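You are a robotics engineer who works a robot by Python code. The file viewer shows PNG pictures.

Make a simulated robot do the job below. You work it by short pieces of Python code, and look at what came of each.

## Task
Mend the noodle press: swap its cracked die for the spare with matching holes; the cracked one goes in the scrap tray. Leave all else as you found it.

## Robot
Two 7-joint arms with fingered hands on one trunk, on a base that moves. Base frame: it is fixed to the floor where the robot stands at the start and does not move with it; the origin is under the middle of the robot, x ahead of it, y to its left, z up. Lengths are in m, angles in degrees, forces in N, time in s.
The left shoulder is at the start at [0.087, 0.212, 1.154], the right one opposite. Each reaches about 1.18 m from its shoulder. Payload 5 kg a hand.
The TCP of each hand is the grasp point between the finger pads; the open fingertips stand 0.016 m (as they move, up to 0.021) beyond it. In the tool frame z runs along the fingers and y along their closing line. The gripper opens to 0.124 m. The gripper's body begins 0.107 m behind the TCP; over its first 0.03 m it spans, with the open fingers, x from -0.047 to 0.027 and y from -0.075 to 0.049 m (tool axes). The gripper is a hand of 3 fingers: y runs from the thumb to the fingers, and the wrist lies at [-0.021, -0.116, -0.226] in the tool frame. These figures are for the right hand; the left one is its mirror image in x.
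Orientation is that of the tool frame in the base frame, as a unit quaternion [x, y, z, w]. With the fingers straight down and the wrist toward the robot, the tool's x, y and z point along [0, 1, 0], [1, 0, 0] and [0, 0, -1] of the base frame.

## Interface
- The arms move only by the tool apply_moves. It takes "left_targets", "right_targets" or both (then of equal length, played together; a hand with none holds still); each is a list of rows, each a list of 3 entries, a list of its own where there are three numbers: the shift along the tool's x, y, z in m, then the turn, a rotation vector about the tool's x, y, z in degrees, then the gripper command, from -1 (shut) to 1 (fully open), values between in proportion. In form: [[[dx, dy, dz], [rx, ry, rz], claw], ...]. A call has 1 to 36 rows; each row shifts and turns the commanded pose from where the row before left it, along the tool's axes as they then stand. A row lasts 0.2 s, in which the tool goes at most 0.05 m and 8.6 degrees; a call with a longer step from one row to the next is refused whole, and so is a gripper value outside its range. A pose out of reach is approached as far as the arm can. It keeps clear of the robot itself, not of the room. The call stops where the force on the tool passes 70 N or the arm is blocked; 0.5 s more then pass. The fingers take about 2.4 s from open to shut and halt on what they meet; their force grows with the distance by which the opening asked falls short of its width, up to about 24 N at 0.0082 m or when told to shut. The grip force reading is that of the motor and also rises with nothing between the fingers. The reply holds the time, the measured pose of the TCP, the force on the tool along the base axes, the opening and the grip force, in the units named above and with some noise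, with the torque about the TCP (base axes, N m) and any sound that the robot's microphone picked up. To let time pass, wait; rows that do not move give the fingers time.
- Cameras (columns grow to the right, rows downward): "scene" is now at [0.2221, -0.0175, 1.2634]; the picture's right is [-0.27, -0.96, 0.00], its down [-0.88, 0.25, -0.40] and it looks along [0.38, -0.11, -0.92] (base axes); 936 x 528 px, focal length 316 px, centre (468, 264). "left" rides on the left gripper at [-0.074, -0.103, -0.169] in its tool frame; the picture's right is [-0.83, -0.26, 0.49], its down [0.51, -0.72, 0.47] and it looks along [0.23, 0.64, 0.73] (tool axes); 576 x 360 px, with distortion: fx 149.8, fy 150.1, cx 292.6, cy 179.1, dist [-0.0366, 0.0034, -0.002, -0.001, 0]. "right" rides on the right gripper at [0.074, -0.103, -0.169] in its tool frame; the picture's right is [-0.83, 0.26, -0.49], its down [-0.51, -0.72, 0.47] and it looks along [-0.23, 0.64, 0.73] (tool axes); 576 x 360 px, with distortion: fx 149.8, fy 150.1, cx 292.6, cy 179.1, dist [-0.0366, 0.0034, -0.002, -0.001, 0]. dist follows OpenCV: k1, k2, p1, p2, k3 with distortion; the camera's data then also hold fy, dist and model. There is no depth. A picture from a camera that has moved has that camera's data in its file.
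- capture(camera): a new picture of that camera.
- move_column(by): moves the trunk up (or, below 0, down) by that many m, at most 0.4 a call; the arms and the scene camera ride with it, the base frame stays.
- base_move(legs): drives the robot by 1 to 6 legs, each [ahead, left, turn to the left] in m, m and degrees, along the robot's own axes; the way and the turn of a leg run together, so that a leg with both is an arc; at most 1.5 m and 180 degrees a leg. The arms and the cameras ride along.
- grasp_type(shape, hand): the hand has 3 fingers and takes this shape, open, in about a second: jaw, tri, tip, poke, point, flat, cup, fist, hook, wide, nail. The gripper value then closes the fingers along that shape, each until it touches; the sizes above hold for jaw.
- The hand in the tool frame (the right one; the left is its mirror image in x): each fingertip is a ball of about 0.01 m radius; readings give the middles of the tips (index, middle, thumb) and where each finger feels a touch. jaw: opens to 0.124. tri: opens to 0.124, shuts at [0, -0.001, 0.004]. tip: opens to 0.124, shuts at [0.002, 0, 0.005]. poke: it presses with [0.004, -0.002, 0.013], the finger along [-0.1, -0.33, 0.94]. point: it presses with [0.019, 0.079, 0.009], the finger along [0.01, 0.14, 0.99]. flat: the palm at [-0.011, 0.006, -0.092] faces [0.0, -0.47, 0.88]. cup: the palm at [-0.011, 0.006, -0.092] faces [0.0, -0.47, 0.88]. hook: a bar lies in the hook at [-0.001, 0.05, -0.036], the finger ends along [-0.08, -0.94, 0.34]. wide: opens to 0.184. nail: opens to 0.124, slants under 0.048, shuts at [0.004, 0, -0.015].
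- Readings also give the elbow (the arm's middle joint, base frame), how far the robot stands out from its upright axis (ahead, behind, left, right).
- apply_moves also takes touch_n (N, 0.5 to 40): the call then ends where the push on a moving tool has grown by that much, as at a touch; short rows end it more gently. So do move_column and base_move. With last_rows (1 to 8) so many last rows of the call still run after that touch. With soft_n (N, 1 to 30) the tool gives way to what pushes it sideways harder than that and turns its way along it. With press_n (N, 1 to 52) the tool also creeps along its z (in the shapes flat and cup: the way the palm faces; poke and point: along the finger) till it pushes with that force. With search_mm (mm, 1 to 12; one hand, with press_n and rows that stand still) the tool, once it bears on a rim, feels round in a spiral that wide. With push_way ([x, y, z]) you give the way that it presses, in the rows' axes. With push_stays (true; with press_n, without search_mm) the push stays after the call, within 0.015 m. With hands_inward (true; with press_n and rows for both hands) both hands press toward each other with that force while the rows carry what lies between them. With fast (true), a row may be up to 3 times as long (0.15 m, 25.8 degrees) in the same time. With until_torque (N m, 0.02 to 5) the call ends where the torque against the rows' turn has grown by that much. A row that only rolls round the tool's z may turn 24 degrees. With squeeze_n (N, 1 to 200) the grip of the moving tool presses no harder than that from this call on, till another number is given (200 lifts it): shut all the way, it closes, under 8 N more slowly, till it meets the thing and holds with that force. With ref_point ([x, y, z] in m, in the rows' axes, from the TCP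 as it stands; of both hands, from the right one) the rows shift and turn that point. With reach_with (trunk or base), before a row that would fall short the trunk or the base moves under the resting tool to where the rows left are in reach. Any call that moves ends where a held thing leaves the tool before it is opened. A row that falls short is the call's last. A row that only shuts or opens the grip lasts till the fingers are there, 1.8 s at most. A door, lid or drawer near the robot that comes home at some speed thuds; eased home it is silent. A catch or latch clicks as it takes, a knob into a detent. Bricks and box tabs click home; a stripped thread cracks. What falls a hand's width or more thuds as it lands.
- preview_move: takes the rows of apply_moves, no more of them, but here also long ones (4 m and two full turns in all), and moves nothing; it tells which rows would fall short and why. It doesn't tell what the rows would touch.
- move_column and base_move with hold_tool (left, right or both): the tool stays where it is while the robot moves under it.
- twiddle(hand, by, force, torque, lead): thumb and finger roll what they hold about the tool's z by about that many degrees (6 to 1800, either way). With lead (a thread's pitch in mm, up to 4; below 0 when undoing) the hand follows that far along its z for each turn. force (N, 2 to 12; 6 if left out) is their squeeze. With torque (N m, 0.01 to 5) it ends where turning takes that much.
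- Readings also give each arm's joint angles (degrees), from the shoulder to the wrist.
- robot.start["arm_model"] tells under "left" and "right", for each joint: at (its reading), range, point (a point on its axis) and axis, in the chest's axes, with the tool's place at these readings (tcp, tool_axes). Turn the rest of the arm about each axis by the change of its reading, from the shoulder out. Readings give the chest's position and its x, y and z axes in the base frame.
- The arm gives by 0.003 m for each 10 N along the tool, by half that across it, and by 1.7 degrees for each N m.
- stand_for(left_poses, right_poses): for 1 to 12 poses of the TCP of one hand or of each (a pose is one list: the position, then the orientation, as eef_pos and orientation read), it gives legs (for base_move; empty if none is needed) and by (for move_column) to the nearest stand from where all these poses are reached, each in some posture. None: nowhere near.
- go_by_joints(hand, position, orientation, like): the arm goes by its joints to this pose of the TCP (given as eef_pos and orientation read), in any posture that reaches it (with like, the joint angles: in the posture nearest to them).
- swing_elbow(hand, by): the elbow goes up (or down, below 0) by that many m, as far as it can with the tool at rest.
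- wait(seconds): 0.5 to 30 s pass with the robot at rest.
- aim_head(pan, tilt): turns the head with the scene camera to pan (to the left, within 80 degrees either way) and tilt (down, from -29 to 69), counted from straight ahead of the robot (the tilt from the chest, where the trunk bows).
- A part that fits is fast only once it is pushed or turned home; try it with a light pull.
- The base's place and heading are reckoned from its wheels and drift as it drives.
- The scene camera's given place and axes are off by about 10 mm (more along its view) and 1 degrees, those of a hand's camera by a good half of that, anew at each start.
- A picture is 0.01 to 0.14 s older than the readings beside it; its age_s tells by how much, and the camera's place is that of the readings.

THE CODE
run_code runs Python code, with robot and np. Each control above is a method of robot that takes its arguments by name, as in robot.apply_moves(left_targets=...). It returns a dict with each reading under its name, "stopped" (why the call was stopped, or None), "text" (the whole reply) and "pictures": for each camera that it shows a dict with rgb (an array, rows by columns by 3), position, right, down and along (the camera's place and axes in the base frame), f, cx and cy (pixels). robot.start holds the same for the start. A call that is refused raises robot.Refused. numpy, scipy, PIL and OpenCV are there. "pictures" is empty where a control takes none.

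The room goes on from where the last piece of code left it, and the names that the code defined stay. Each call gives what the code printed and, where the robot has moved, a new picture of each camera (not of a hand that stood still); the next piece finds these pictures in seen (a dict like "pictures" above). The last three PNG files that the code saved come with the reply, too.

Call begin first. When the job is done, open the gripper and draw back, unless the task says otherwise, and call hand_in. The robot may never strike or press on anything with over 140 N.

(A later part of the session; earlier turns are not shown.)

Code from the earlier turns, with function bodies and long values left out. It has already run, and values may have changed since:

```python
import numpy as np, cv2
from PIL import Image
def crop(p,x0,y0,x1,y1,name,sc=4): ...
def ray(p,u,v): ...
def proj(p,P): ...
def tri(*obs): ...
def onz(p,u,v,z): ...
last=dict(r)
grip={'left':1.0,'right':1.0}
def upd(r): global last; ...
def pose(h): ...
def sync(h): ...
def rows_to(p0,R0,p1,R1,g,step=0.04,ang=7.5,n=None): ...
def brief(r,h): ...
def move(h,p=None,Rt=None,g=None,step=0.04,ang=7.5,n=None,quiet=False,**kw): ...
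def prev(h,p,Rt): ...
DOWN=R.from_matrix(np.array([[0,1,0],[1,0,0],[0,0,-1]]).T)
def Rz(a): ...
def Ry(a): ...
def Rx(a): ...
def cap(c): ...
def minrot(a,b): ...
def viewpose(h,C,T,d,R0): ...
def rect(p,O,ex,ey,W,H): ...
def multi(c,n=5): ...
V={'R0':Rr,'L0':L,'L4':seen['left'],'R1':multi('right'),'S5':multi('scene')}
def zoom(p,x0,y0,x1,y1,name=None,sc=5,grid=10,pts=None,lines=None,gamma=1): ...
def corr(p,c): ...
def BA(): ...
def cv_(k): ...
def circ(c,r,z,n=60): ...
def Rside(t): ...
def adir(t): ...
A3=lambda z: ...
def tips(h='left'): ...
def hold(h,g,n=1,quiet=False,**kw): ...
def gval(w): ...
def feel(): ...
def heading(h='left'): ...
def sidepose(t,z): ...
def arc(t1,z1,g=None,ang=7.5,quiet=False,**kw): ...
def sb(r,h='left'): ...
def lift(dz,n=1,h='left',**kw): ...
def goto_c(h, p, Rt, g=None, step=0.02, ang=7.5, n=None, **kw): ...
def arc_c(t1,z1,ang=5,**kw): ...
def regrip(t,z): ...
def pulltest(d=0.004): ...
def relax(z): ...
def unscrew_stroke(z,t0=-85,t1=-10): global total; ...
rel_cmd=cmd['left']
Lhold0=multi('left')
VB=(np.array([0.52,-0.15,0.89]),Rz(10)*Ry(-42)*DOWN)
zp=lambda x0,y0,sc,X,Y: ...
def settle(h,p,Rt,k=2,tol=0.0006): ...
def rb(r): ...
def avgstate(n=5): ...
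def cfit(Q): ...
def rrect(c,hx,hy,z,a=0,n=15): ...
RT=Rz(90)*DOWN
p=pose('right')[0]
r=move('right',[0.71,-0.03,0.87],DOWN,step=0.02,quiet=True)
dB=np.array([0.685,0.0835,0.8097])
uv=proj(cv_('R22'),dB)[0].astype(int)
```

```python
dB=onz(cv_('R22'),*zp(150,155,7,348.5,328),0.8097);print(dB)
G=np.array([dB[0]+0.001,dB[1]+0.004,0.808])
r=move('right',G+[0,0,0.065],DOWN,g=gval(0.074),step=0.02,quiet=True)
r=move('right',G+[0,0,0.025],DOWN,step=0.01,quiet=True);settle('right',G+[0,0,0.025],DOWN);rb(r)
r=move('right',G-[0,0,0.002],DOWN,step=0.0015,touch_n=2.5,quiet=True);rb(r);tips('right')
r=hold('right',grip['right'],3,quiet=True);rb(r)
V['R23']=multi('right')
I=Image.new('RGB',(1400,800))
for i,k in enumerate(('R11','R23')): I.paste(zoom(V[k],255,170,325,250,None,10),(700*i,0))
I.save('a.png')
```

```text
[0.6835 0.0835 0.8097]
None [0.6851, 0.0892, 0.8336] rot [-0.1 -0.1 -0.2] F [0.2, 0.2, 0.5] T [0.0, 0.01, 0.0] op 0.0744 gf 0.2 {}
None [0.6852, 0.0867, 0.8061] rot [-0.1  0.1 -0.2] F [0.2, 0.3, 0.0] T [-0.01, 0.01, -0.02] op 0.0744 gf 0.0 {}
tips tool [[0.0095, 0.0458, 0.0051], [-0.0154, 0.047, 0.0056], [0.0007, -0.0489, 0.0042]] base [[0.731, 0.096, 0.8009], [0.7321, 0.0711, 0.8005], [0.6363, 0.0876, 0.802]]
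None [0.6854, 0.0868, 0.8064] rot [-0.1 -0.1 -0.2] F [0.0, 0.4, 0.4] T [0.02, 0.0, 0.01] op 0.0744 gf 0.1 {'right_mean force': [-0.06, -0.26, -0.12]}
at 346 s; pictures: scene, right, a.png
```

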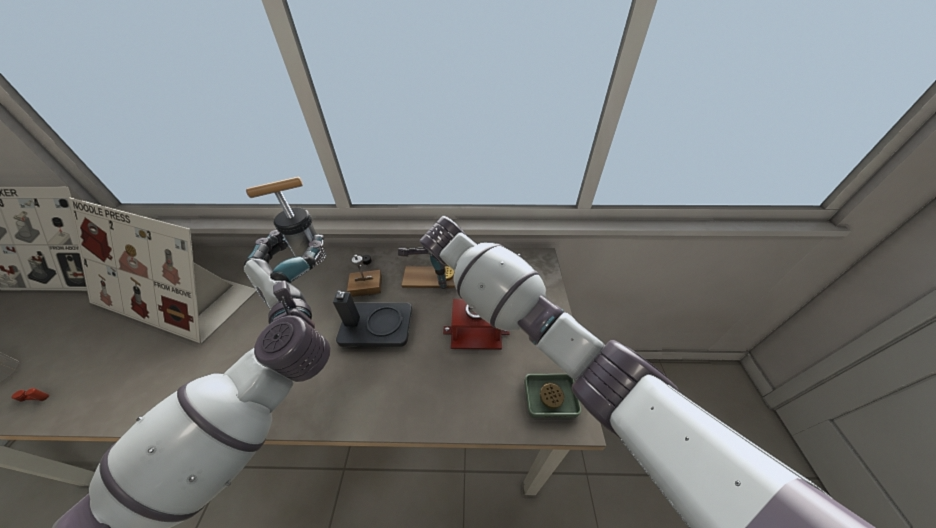

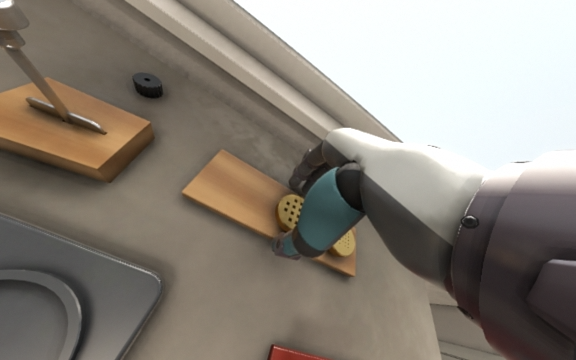

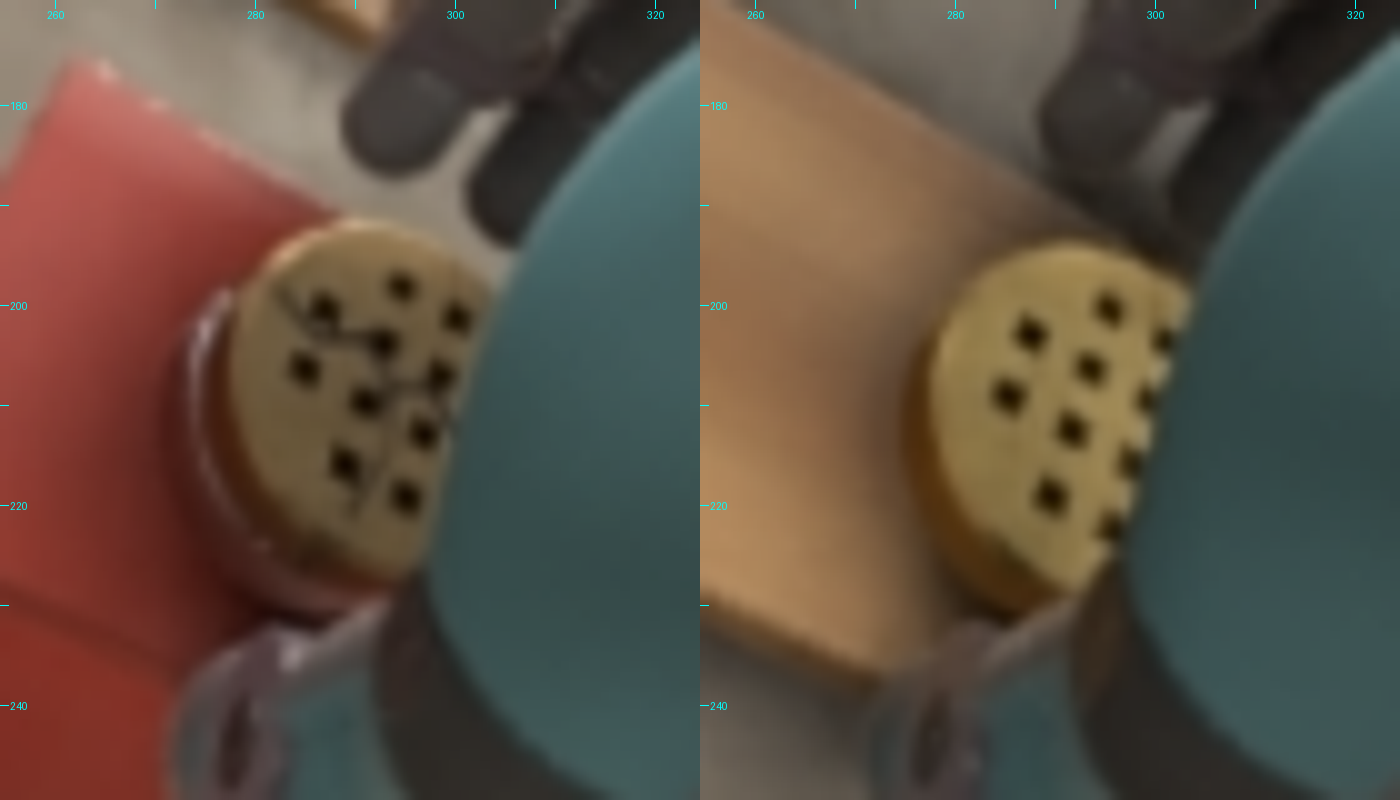

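```python
G=np.array([0.685,0.0872,0.815])
r=move('right',G,DOWN,step=0.004,quiet=True)
r=hold('right',gval(0.055),4,quiet=True);rb(r);tips('right')
r=move('right',[G[0],G[1],0.805],DOWN,step=0.001,touch_n=2.5,quiet=True);rb(r)
r=hold('right',grip['right'],3,quiet=True);rb(r)
```

```text
None [0.6853, 0.0879, 0.8141] rot [0.5 0.  0.2] F [0.4, -0.4, -0.1] T [0.01, -0.02, -0.01] op 0.055 gf 0.1 {'right_mean force': [0.01, -0.05, 0.06]}
tips tool [[0.0092, 0.037, 0.0049], [-0.0148, 0.0362, 0.0045], [-0.0002, -0.0392, 0.0038]] base [[0.7223, 0.0972, 0.8093], [0.7215, 0.0732, 0.8095], [0.6461, 0.0876, 0.8103]]
stopped in row 10 (right hand): the force on the tool changed by as much as was asked; the commanded pose now lies on the row's line, as far along as the tool got [0.6857, 0.0886, 0.8078] rot [-0.2 -0.2  0.2] F [-0.5, 0.1, 1.4] T [-0.02, -0.03, -0.04] op 0.0548 gf 0.2 {'right_touch': [None, [-0.0095, 0.0343, 0.0159], [-0.0032, -0.0416, 0.0147]], 'stopped in row 10 (right hand)': "the force on the tool changed by as much as was asked; the commanded pose now lies on the row's line, as far along as the tool got"}
None [0.6857, 0.089, 0.8083] rot [-0.2 -0.2  0.2] F [-1.7, 0.0, 1.9] T [-0.04, -0.04, -0.02] op 0.0541 gf 0.1 {'right_mean force': [-0.43, 0.09, 1.33], 'right_touch': [None, [-0.0102, 0.0343, 0.0155], None]}
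at 352 s; pictures: scene, right
```

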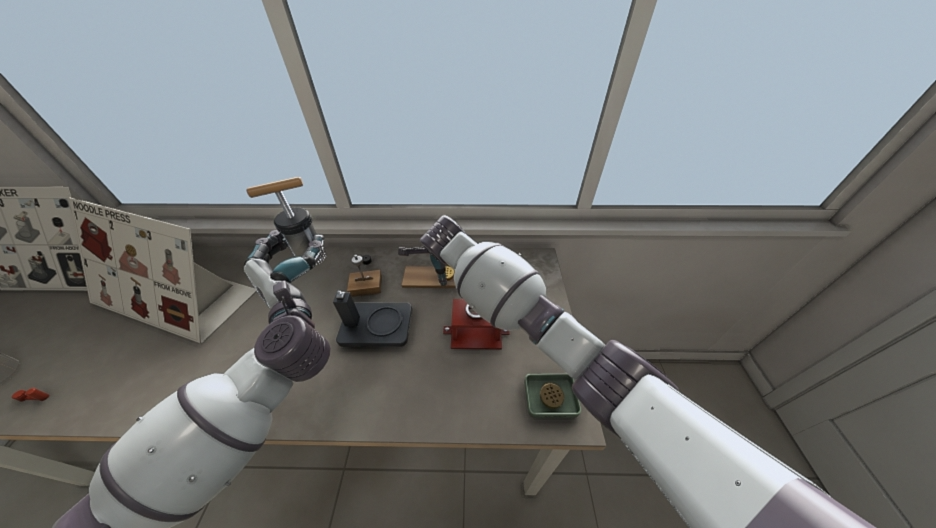

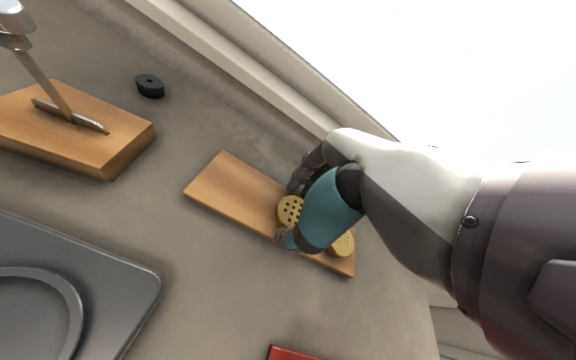

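```python
r=hold('right',-1,1,squeeze_n=200,quiet=True);r=hold('right',-1,4,quiet=True)
T2,C2,P2=avgstate();print(cfit(T2),cfit(C2) if C2 is not None else None)
V['R24']=multi('right')
p=pose('right')[0]
r=move('right',p+[0,0,0.005],DOWN,step=0.001,quiet=True);rb(r)
r=hold('right',-1,15,quiet=True);rb(r)
T2,C2,P2=avgstate(8);print(cfit(T2),cfit(C2) if C2 is not None else None)
V['R25']=multi('right')
I=Image.new('RGB',(1500,600))
for i,k in enumerate(('R18','R24','R25')): I.paste(zoom(V[k],265,180,315,240,None,10),(500*i,0))
I.save('a.png')
```

```text
None [0.6862, 0.0881, 0.807] rot [-0.1 -0.1  0.2] F [-0.6, 0.8, 0.7] T [0.03, 0.05, 0.05] op 0.0409 gf 23.7 {'right_mean force': [-0.36, 0.53, 1.94], 'right_touch': [[0.0055, 0.0227, 0.0038], [-0.0153, 0.0236, 0.0057], [-0.0005, -0.0269, 0.0042]]}
tips [[0.0096, 0.0275, 0.0041], [-0.0162, 0.0299, 0.0051], [-0.0006, -0.0325, 0.0032]] touch [[0.0052, 0.0223, 0.0046], [-0.0142, 0.024, 0.0059], [-0.0008, -0.0269, 0.0041]] P [0.6862 0.0881 0.807 ]
(array([-0.006 , -0.0007]), np.float64(0.0322)) (array([-0.0066, -0.0012]), np.float64(0.0264))
None [0.6857, 0.0871, 0.8114] rot [-0.1 -0.1 -0.2] F [-0.9, -0.1, -3.0] T [0.05, 0.0, 0.0] op 0.0409 gf 23.7 {'right_touch': [[0.0043, 0.0219, 0.0047], [-0.0144, 0.0234, 0.0051], [-0.0015, -0.0259, 0.0042]]}
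None [0.686, 0.0872, 0.8115] rot [-0.1 -0.1 -0.2] F [0.1, 0.6, -2.7] T [0.01, -0.04, 0.0] op 0.04 gf 23.8 {'right_mean force': [0.07, -0.01, -2.06], 'right_touch': [[0.0051, 0.0222, 0.0049], [-0.0134, 0.0239, 0.0051], [-0.002, -0.0267, 0.0041]]}
None [0.686, 0.0872, 0.8114] rot [-0.1 -0.1 -0.2] F [-0.5, -0.1, -1.9] T [0.0, 0.01, 0.0] op 0.04 gf 24.5 {'right_mean force': [-0.11, -0.18, -2.11], 'right_touch': [[0.0046, 0.0229, 0.0053], [-0.015, 0.0244, 0.0051], [-0.0009, -0.0244, 0.004]]}
tips [[0.0082, 0.028, 0.0052], [-0.0162, 0.0309, 0.0052], [0.0003, -0.0328, 0.0035]] touch [[0.0049, 0.0221, 0.0051], [-0.0145, 0.0242, 0.0051], [-0.0014, -0.0258, 0.0041]] P [0.686  0.0872 0.8115]
(array([-0.0076, -0.0009]), np.float64(0.0329)) (array([-0.0074, -0.0007]), np.float64(0.0258))
at 364 s; pictures: scene, right, a.png
```

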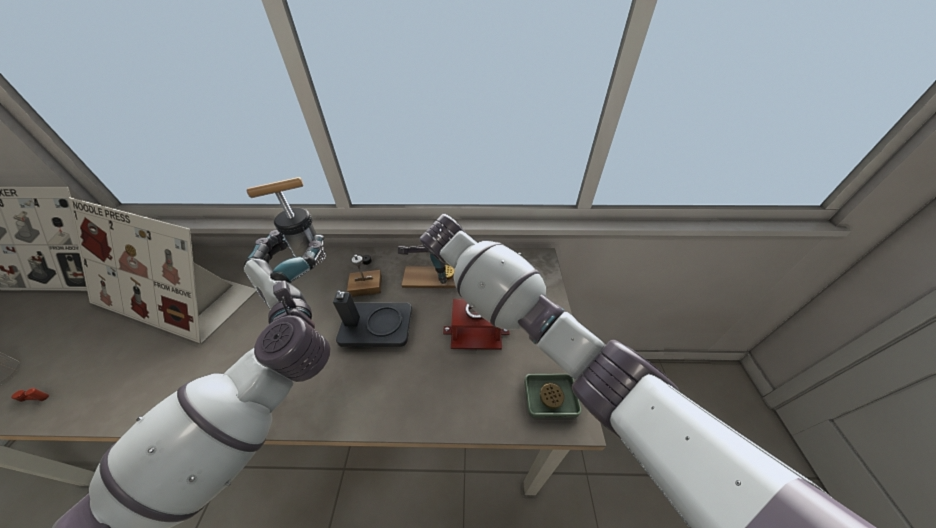

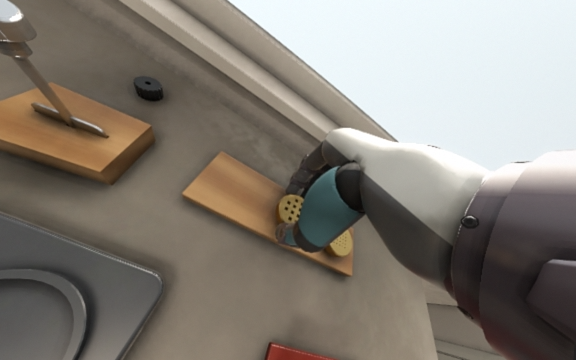

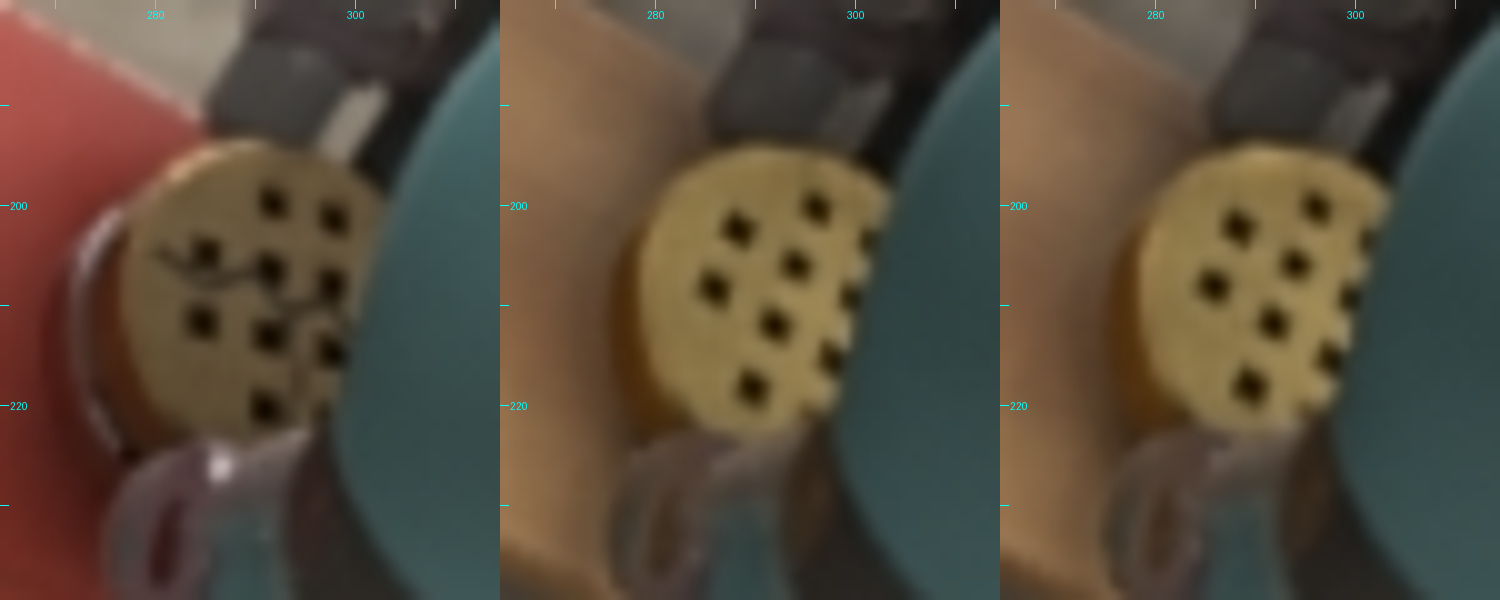

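```python
p=pose('right')[0]
r=move('right',[p[0],p[1],0.85],DOWN,step=0.006,quiet=True)
r=move('right',[0.66,0.07,0.93],DOWN,step=0.012,quiet=True);rb(r)
G=np.array([0.4959,-0.0008,0.890])
r=move('right',G+[0,0,0.04],DOWN,step=0.015,quiet=True);rb(r)
r=move('right',G+[0,0,0.012],DOWN,step=0.004,quiet=True);settle('right',G+[0,0,0.012],DOWN,3);rb(last)
V['R26']=multi('right')
I=Image.new('RGB',(1600,900))
col=circ([0.4949,-0.0078],.0265,.8805)
for i,k in enumerate(('R18','R26')): I.paste(zoom(V[k],240,170,320,260,None,10,pts=proj(cv_(k),col)),(800*i,0))
I.save('a.png')
```

```text
None [0.6593, 0.0705, 0.9299] rot [0.  0.3 0. ] F [-0.6, 0.2, -2.3] T [0.01, 0.0, -0.06] op 0.0393 gf 24.1 {'right_touch': [[0.0046, 0.0223, 0.0051], [-0.0142, 0.0239, 0.0047], [-0.0017, -0.0251, 0.0034]]}
None [0.4954, -0.0007, 0.9291] rot [ 0.2 -0.2  0.1] F [-0.5, -0.2, -3.0] T [-0.02, -0.02, 0.01] op 0.0393 gf 23.6 {'right_touch': [[0.0055, 0.0219, 0.005], [-0.0142, 0.0242, 0.0051], [-0.0021, -0.0252, 0.0045]]}
None [0.4963, -0.0, 0.9025] rot [0.3 0.  0.2] F [0.1, -0.3, -1.8] T [0.06, 0.0, 0.01] op 0.0393 gf 24.1 {'right_mean force': [-0.43, 0.49, -2.39], 'right_touch': [[0.0051, 0.0221, 0.0048], [-0.0137, 0.0239, 0.0045], [-0.0022, -0.0248, 0.0034]]}
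at 375 s; pictures: scene, right, a.png
```

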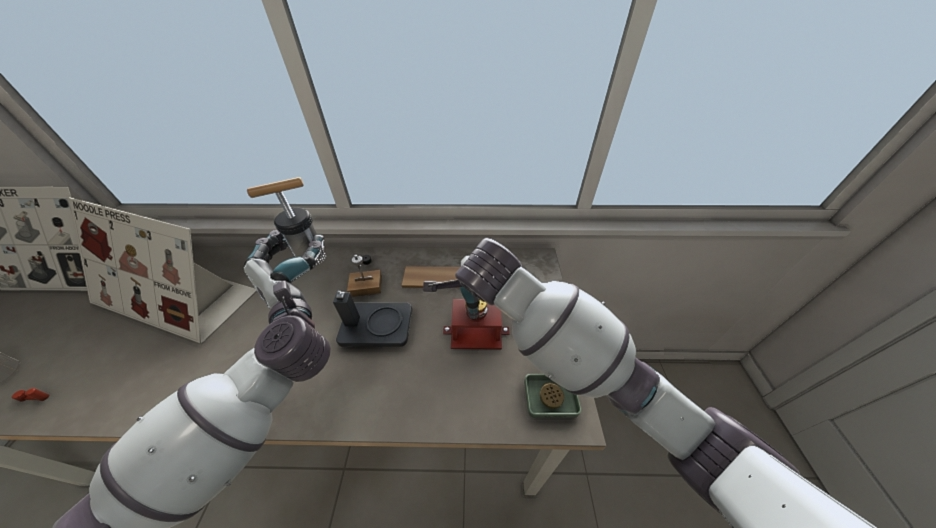

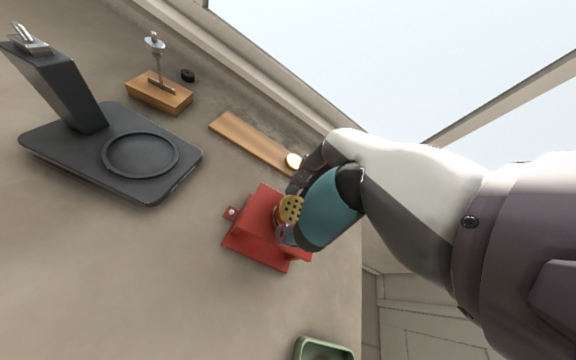

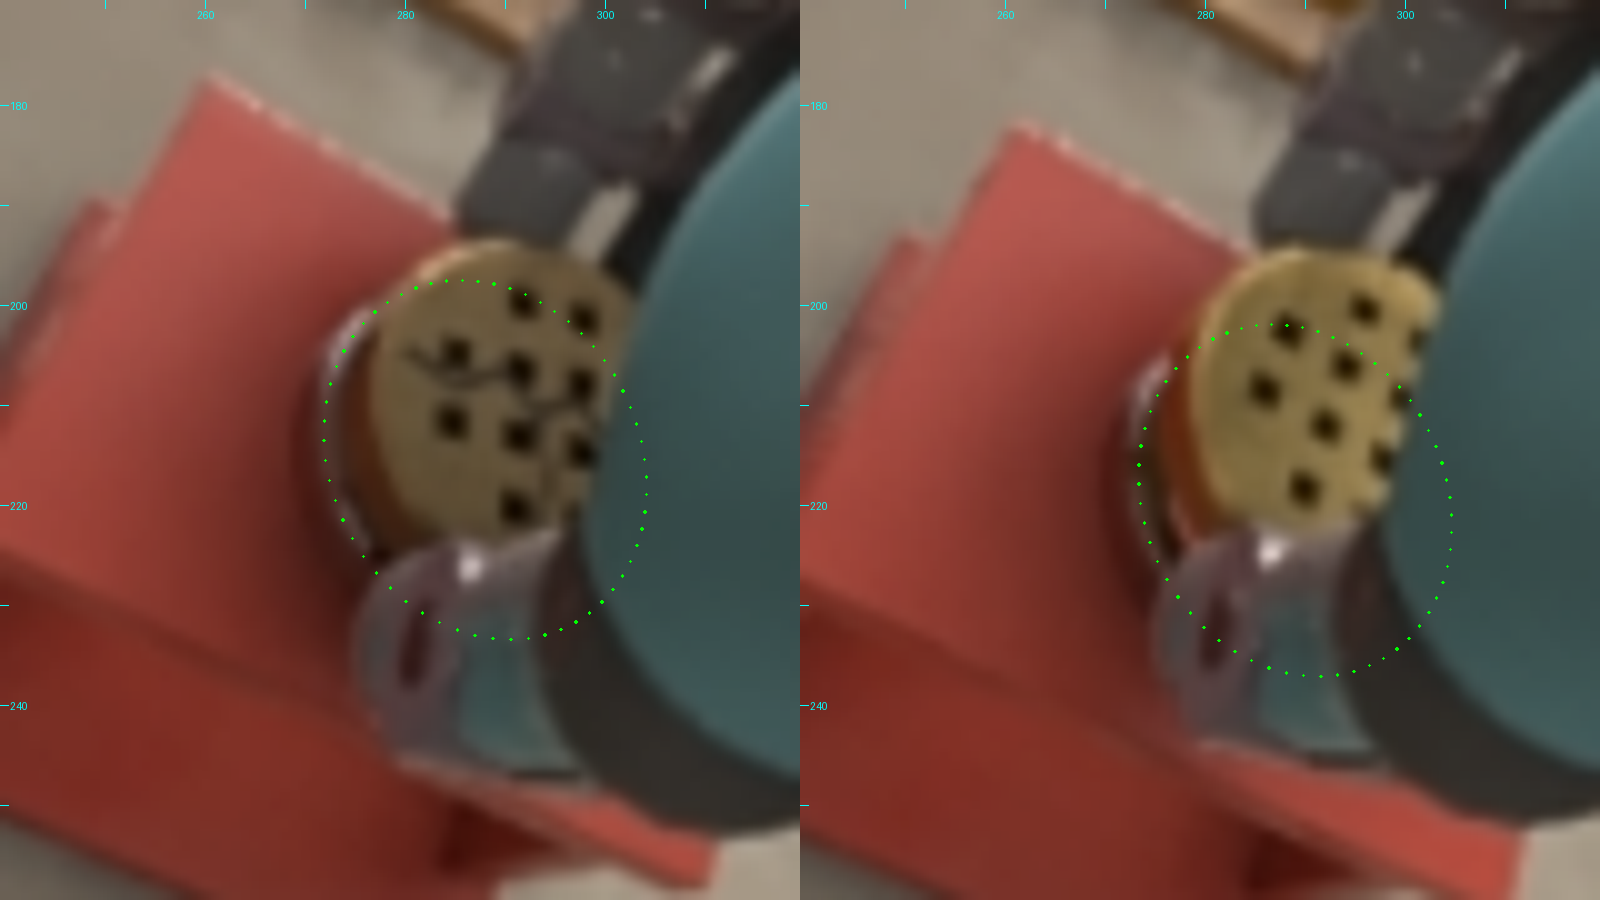

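```python
r=move('right',G-[0,0,0.003],DOWN,step=0.001,touch_n=4,quiet=True);rb(r)
r=hold('right',-1,3,quiet=True);rb(r)
V['R27']=multi('right')
I=Image.new('RGB',(1600,900))
for i,k in enumerate(('R16','R27')): I.paste(zoom(V[k],240,170,320,260,None,10),(800*i,0))
I.save('a.png')
```

```text
stopped in row 11 (right hand): the force on the tool changed by as much as was asked; the commanded pose now lies on the row's line, as far along as the tool got [0.4972, -0.0006, 0.8939] rot [0.3 0.  0.2] F [-1.5, 0.2, -1.8] T [0.01, 0.01, 0.02] op 0.0393 gf 24.2 {'right_touch': [[0.0061, 0.0213, 0.0044], [-0.015, 0.0227, 0.0049], [-0.0022, -0.0256, 0.0041]], 'stopped in row 11 (right hand)': "the force on the tool changed by as much as was asked; the commanded pose now lies on the row's line, as far along as the tool got"}
None [0.4974, -0.0005, 0.894] rot [0.3 0.  0.2] F [-1.3, 0.3, -1.7] T [-0.01, -0.02, -0.02] op 0.0393 gf 24.6 {'right_mean force': [-1.21, -0.02, -1.85], 'right_touch': [[0.0055, 0.0203, 0.0057], [-0.0153, 0.0225, 0.0043], [-0.0026, -0.0256, 0.0042]]}
at 379 s; pictures: scene, right, a.png
```

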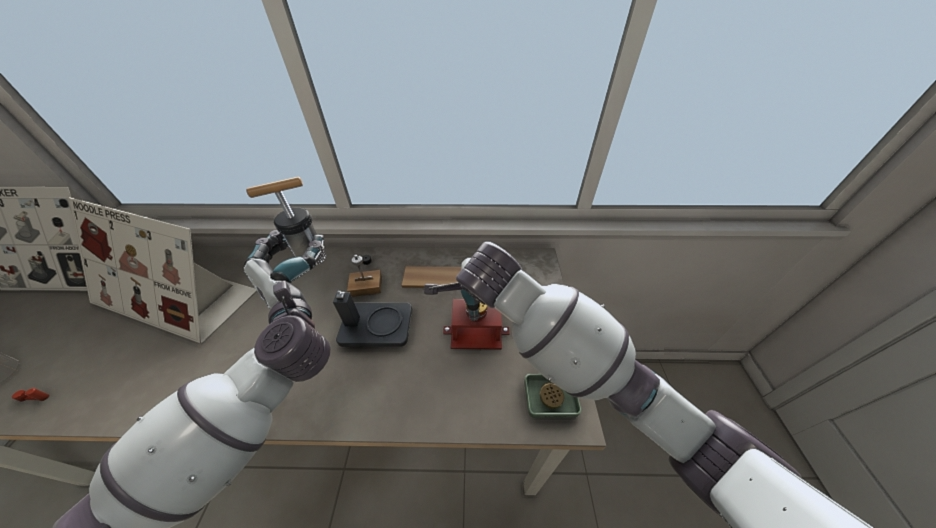

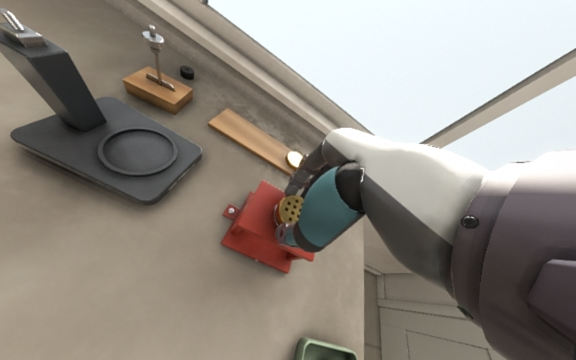

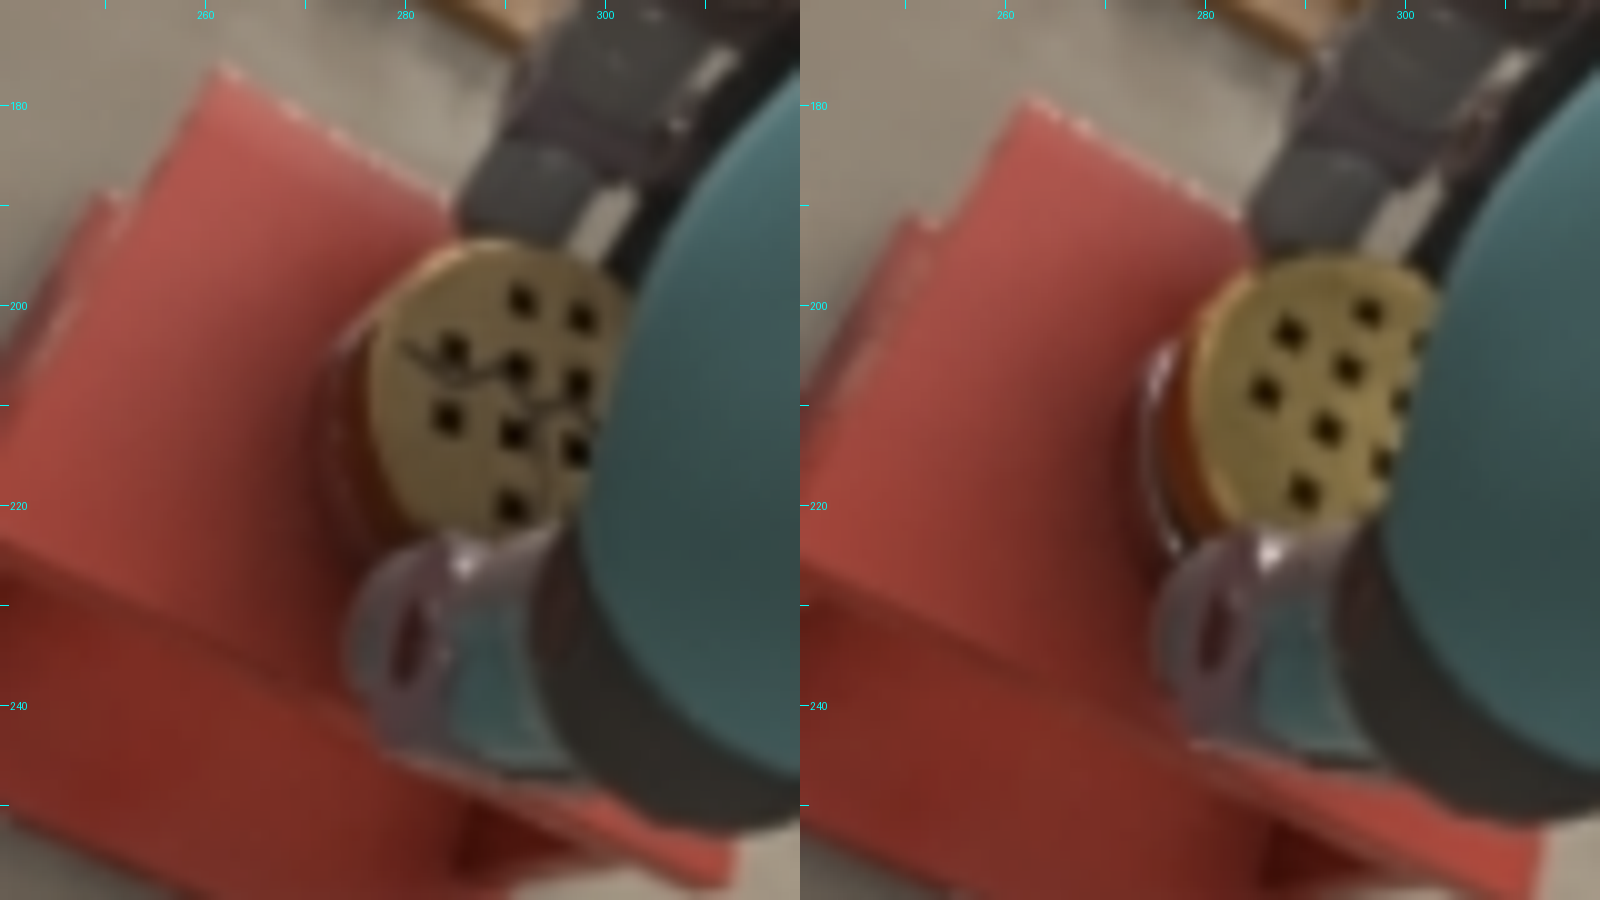

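```python
p,Rt=pose('right')
r=move('right',[0.4953,-0.0006,p[2]],DOWN,n=2,quiet=True);r=hold('right',-1,2,quiet=True);rb(r)
p,Rt=pose('right')
r=move('right',[p[0],p[1],0.886],Rt,step=0.0008,touch_n=5,quiet=True);rb(r)
r=hold('right',-1,3,quiet=True);rb(r)
V['R27']=multi('right')
I=Image.new('RGB',(1600,900))
for i,k in enumerate(('R16','R27')): I.paste(zoom(V[k],240,170,320,260,None,10),(800*i,0))
I.save('a.png')
```

```text
None [0.4946, -0.0015, 0.8949] rot [-0.3  0.   0.2] F [0.7, -0.1, -2.2] T [0.01, 0.0, -0.01] op 0.0394 gf 23.9 {'right_mean force': [-0.03, -0.04, -1.63], 'right_touch': [[0.0054, 0.0224, 0.0049], [-0.0157, 0.0245, 0.0049], [-0.0027, -0.0256, 0.0033]]}
stopped in row 8 (right hand): the force on the tool changed by as much as was asked; the commanded pose now lies on the row's line, as far along as the tool got [0.4958, -0.0005, 0.8907] rot [-0.3  0.   0.2] F [-0.6, -0.1, -1.7] T [-0.05, -0.02, -0.01] op 0.0398 gf 24.1 {'right_touch': [[0.0046, 0.0221, 0.0048], [-0.0154, 0.0245, 0.0052], [-0.0017, -0.0251, 0.0033]], 'stopped in row 8 (right hand)': "the force on the tool changed by as much as was asked; the commanded pose now lies on the row's line, as far along as the tool got"}
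None [0.496, -0.0005, 0.8907] rot [-0.3  0.   0.2] F [-0.1, 0.2, -2.3] T [-0.01, -0.03, 0.0] op 0.0398 gf 23.6 {'right_mean force': [-0.16, 0.04, -1.42], 'right_touch': [[0.0049, 0.0221, 0.0052], [-0.0152, 0.0237, 0.0048], [-0.0022, -0.0255, 0.0025]]}
at 383 s; pictures: scene, right, a.png
```

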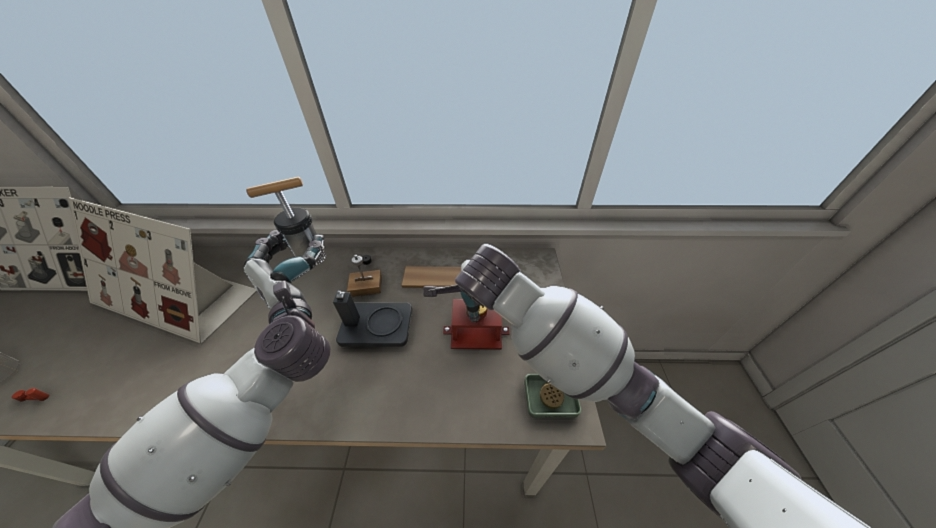

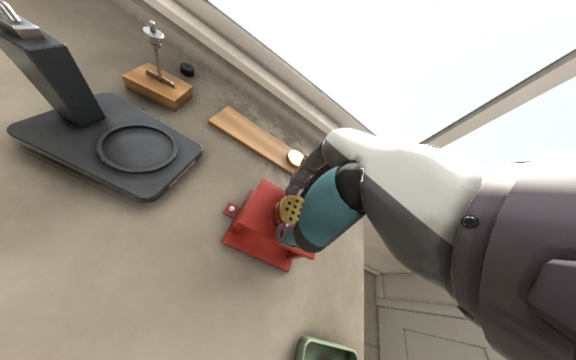

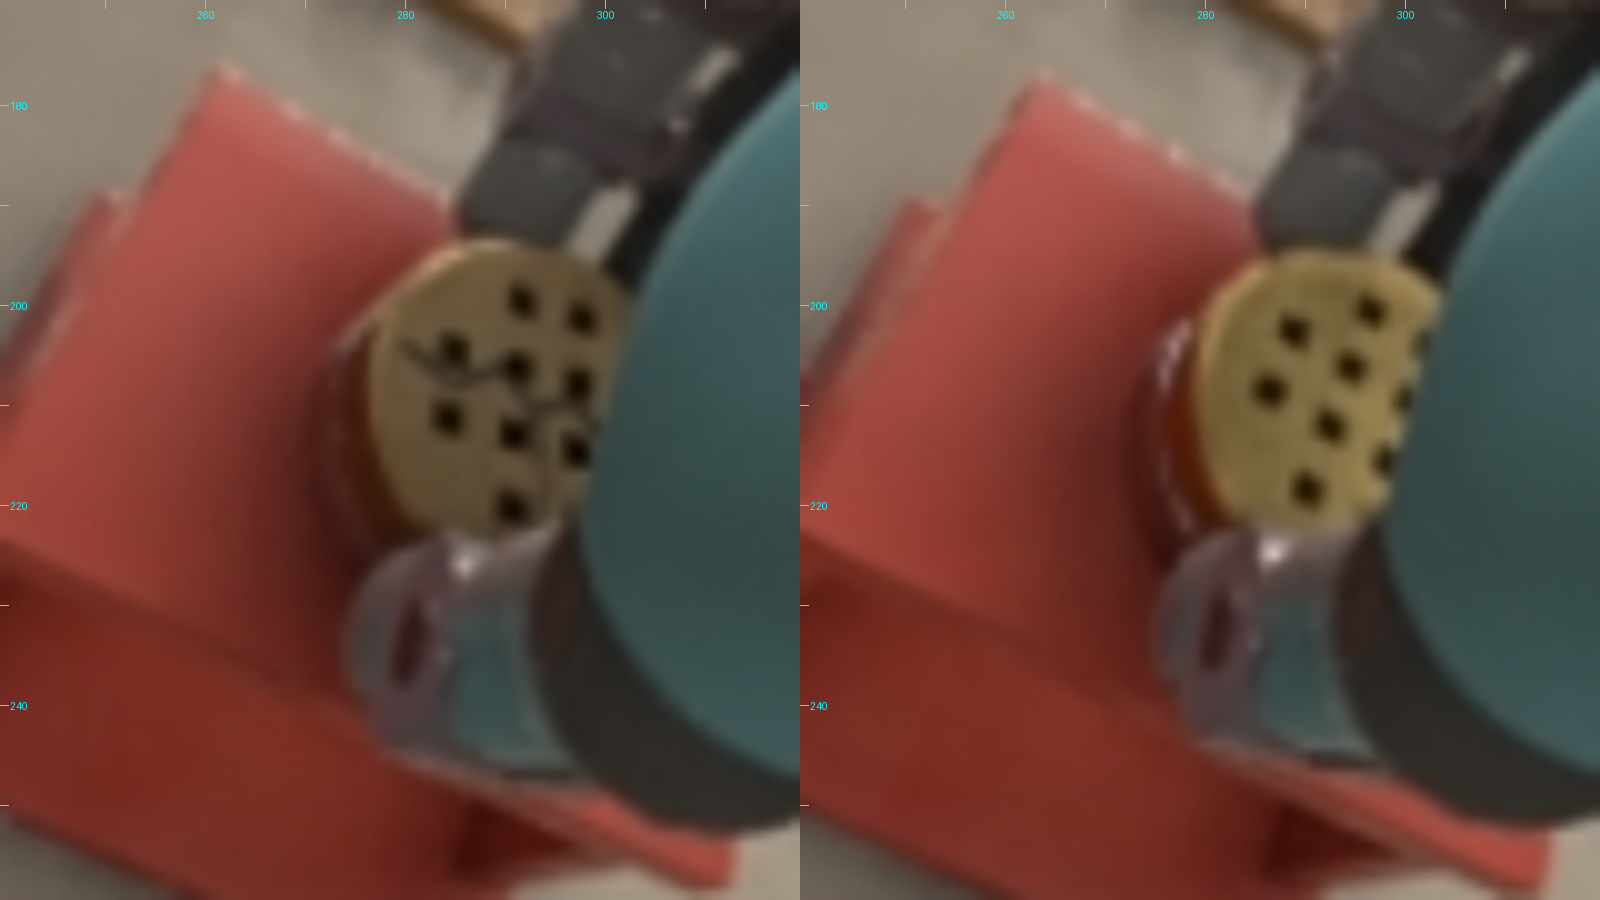

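```python
p,Rt=pose('right')
r=move('right',p-[0,0,0.002],Rt,n=3,quiet=True);r=hold('right',-1,3,quiet=True);rb(r)
r=hold('right',gval(0.07),4,quiet=True);rb(r)
p,Rt=pose('right')
r=move('right',p+[0,0,0.06],DOWN,step=0.01,quiet=True)
r=move('right',[0.52,-0.16,0.95],DOWN,g=1,quiet=True)
r=move('right',[0.52,-0.16,0.93],DOWN,quiet=True)
V['R28']=multi('right')
r=move('right',VB[0]+[0,0,0.04],VB[1],quiet=True)
r=move('right',*VB,step=0.02,touch_n=5,quiet=True)
V['R29']=multi('right')
I=Image.new('RGB',(1600,1400))
for i,k in enumerate(('R10','R29')): I.paste(zoom(V[k],140,120,220,190,None,10),(800*i,0))
for i,k in enumerate(('R9','R28')): I.paste(zoom(V[k],130,145,210,215,None,10),(800*i,700))
I.save('a.png')
```

```text
None [0.4957, -0.0003, 0.8904] rot [-0.2 -0.1  0.2] F [-0.3, -0.6, 1.9] T [-0.03, -0.06, 0.02] op 0.0399 gf 24.0 {'right_mean force': [-0.42, -0.07, 2.64], 'right_touch': [[0.0053, 0.0215, 0.0052], [-0.015, 0.0242, 0.0048], [-0.0017, -0.0248, 0.0034]]}
None [0.4961, -0.0001, 0.8905] rot [-0.3  0.   0.2] F [0.3, 0.1, 0.0] T [0.02, -0.03, -0.02] op 0.0671 gf 0.0 {'right_mean force': [0.06, 0.02, -0.11]}
at 394 s; pictures: scene, right, a.png
```

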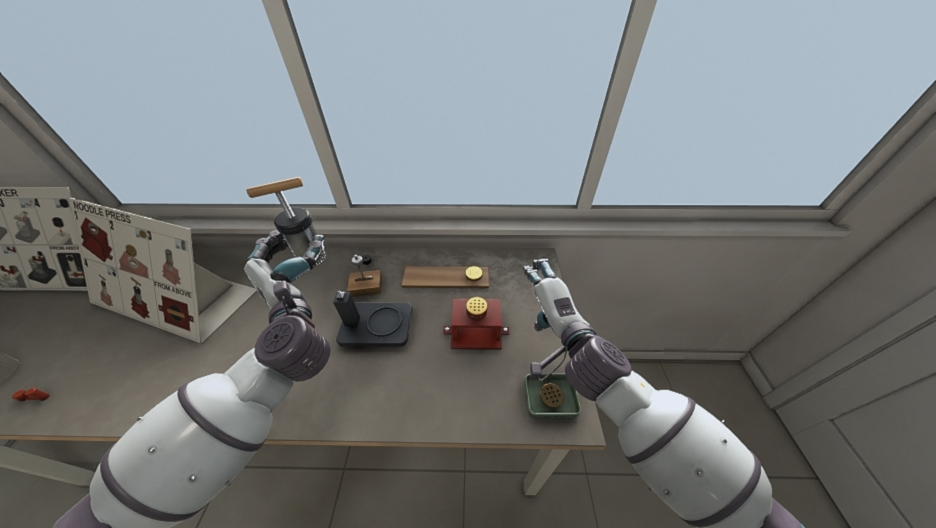

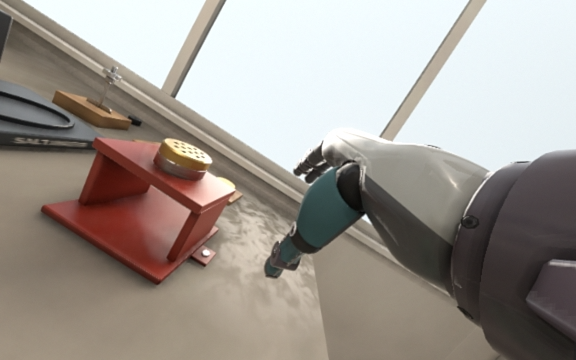

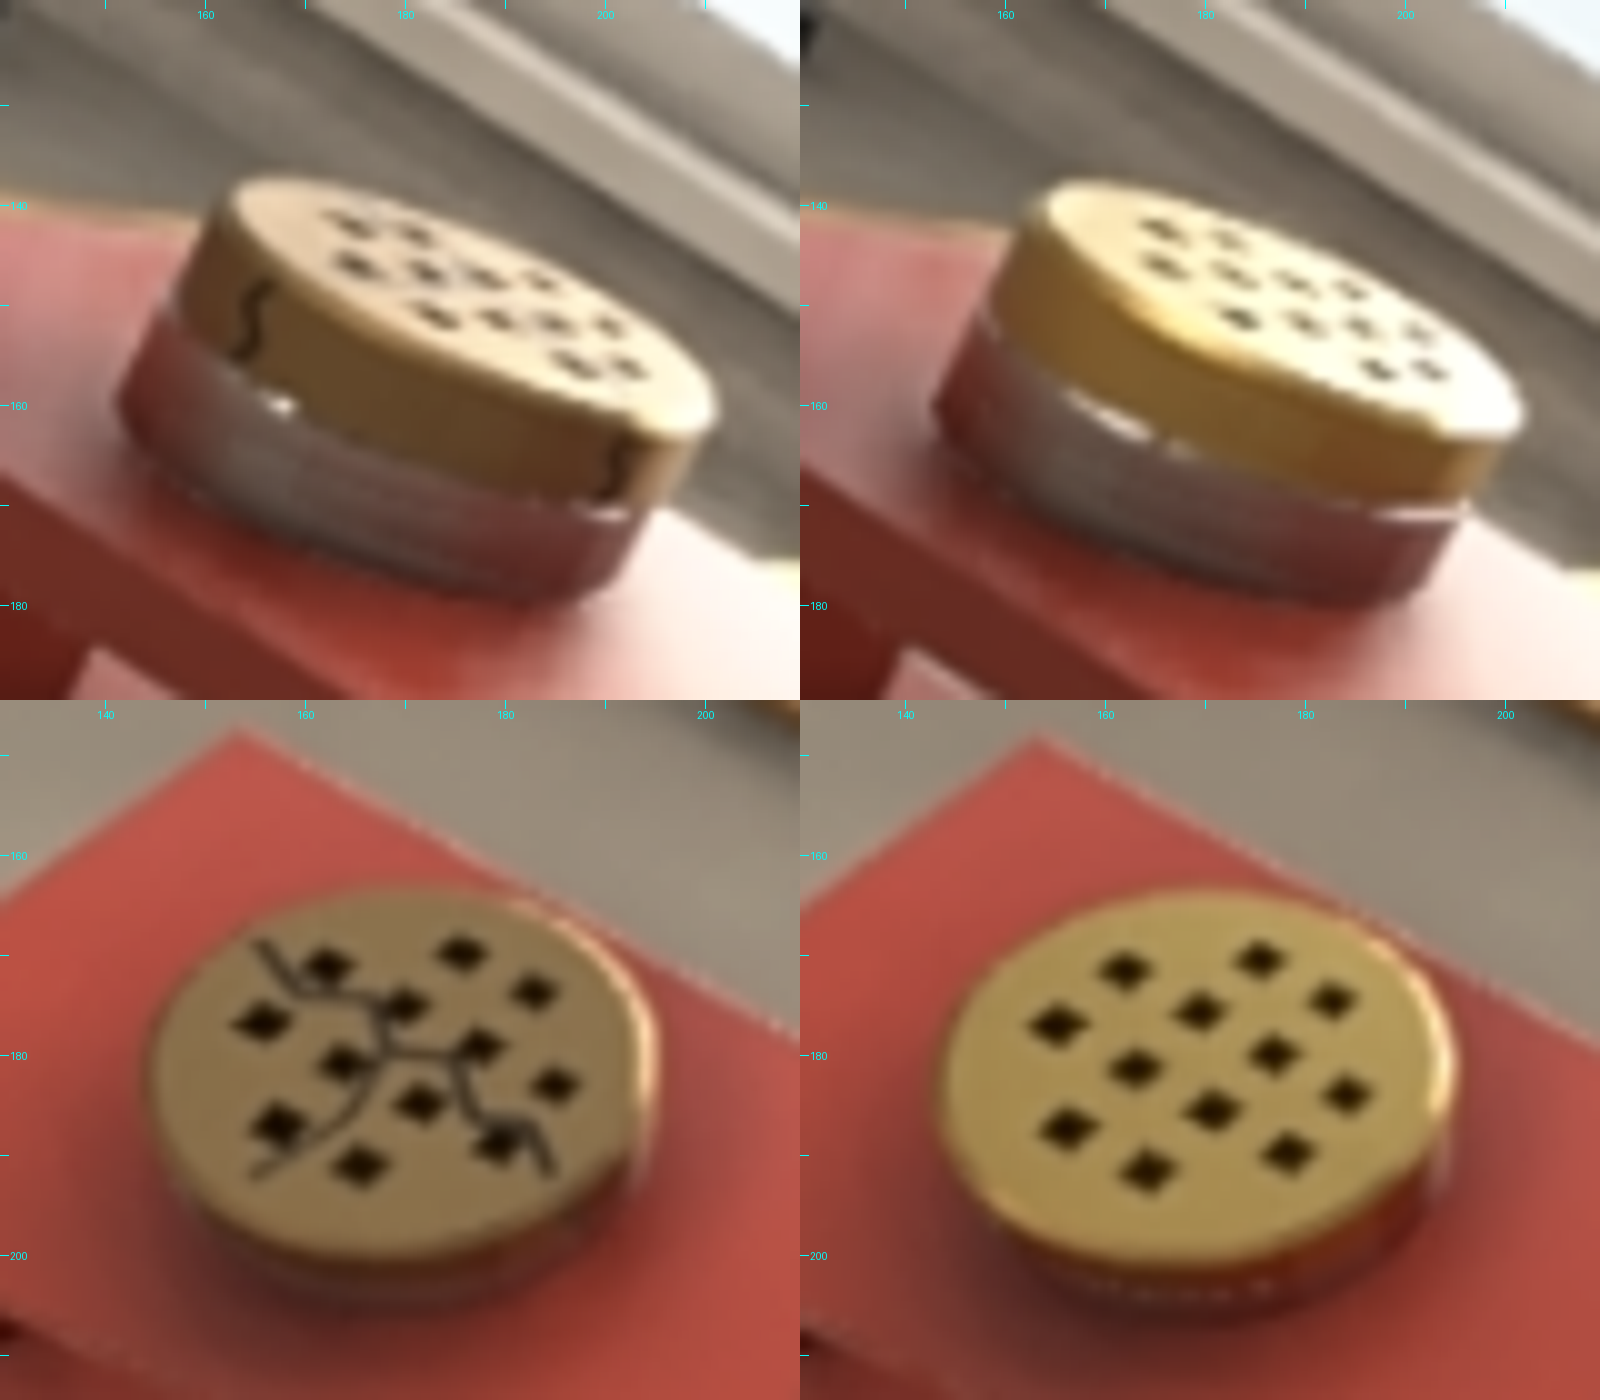

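```python
r=move('right',[0.56,-0.20,0.95],Rz(40)*Ry(-42)*DOWN,quiet=True)
VC=(np.array([0.62,-0.14,0.89]),Rz(72)*Ry(-45)*DOWN)
_=prev('right',*VC)
r=move('right',VC[0]+[0,0,0.05],VC[1],quiet=True)
r=move('right',*VC,step=0.02,touch_n=5)
pr,Rr_=rel_cmd
r=goto_c('left',[pr[0],pr[1],1.05],Rr_,step=0.02);sb(r)
r=goto_c('left',[pr[0],pr[1],0.975],Rr_,step=0.01);sb(r)
r=hold('left',-1,3,quiet=True);sb(r)
V['R30']=multi('right');Lh2=multi('left')
a=zoom(Lhold0,200,120,400,290,None,4);b=zoom(Lh2,200,120,400,290,None,4)
I=Image.new('RGB',(1600,680));I.paste(a,(0,0));I.paste(b,(800,0));I.save('b.png')
c=np.array([0.4949,-0.0078])
M2=np.vstack([circ(c,.0265,.8805,40),circ(c,.03,.918,40),circ(c,.033,1.012,40),[[c[0],c[1],z] for z in np.arange(1.03,1.11,.005)]])
uv=proj(cv_('R30'),M2);print(uv.min(0),uv.max(0))
x0,y0=np.maximum(uv.min(0).astype(int)-15,0);x1,y1=uv.max(0).astype(int)+15
zoom(V['R30'],x0,y0,x1,y1,'a.png',6,pts=uv)
```

```text
every row is in reach
right fingertips at the last pose, as now bent (base frame): [[0.628, -0.086, 0.938], [0.651, -0.092, 0.937], [0.605, -0.187, 0.838]]
t 400.0 stop None | pos [0.6213, -0.1402, 0.8907] q [0.146, 0.913, 0.377, 0.058] F [0.6, -0.7, -0.4] T [-0.01, 0.0, 0.01] open 0.1221 gf 0.0 elb [0.194, -0.5344, 1.1438] J [70.4, 46.1, -80.4, 72.0, -7.5, 45.1, 67.1]
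   extra {'left_touch': [[-0.0069, 0.0279, 0.0059], [0.0157, 0.0278, 0.0047], [-0.0004, -0.0291, 0.0035]], "right joints allow a turn about the tool's z of": [220.0, -360.0]}
hd -10.2 None [0.489, -0.0086, 1.0486] F [0.6, 0.1, -3.8] T [0.01, -0.01, 0.01] op 0.0489 {}
hd -10.3 None [0.4894, -0.008, 0.9735] F [-0.4, -0.4, -3.9] T [-0.02, 0.03, 0.0] op 0.0489 {}
hd -10.3 None [0.4896, -0.008, 0.9733] F [0.5, -0.4, -4.0] T [-0.03, 0.01, -0.02] op 0.0489 {'left_mean force': [0.2, -0.26, -4.65]}
[184.49638939  31.39866968] [271.55132595 160.8923181 ]
at 407 s; pictures: scene, right, left, b.png, a.png
```

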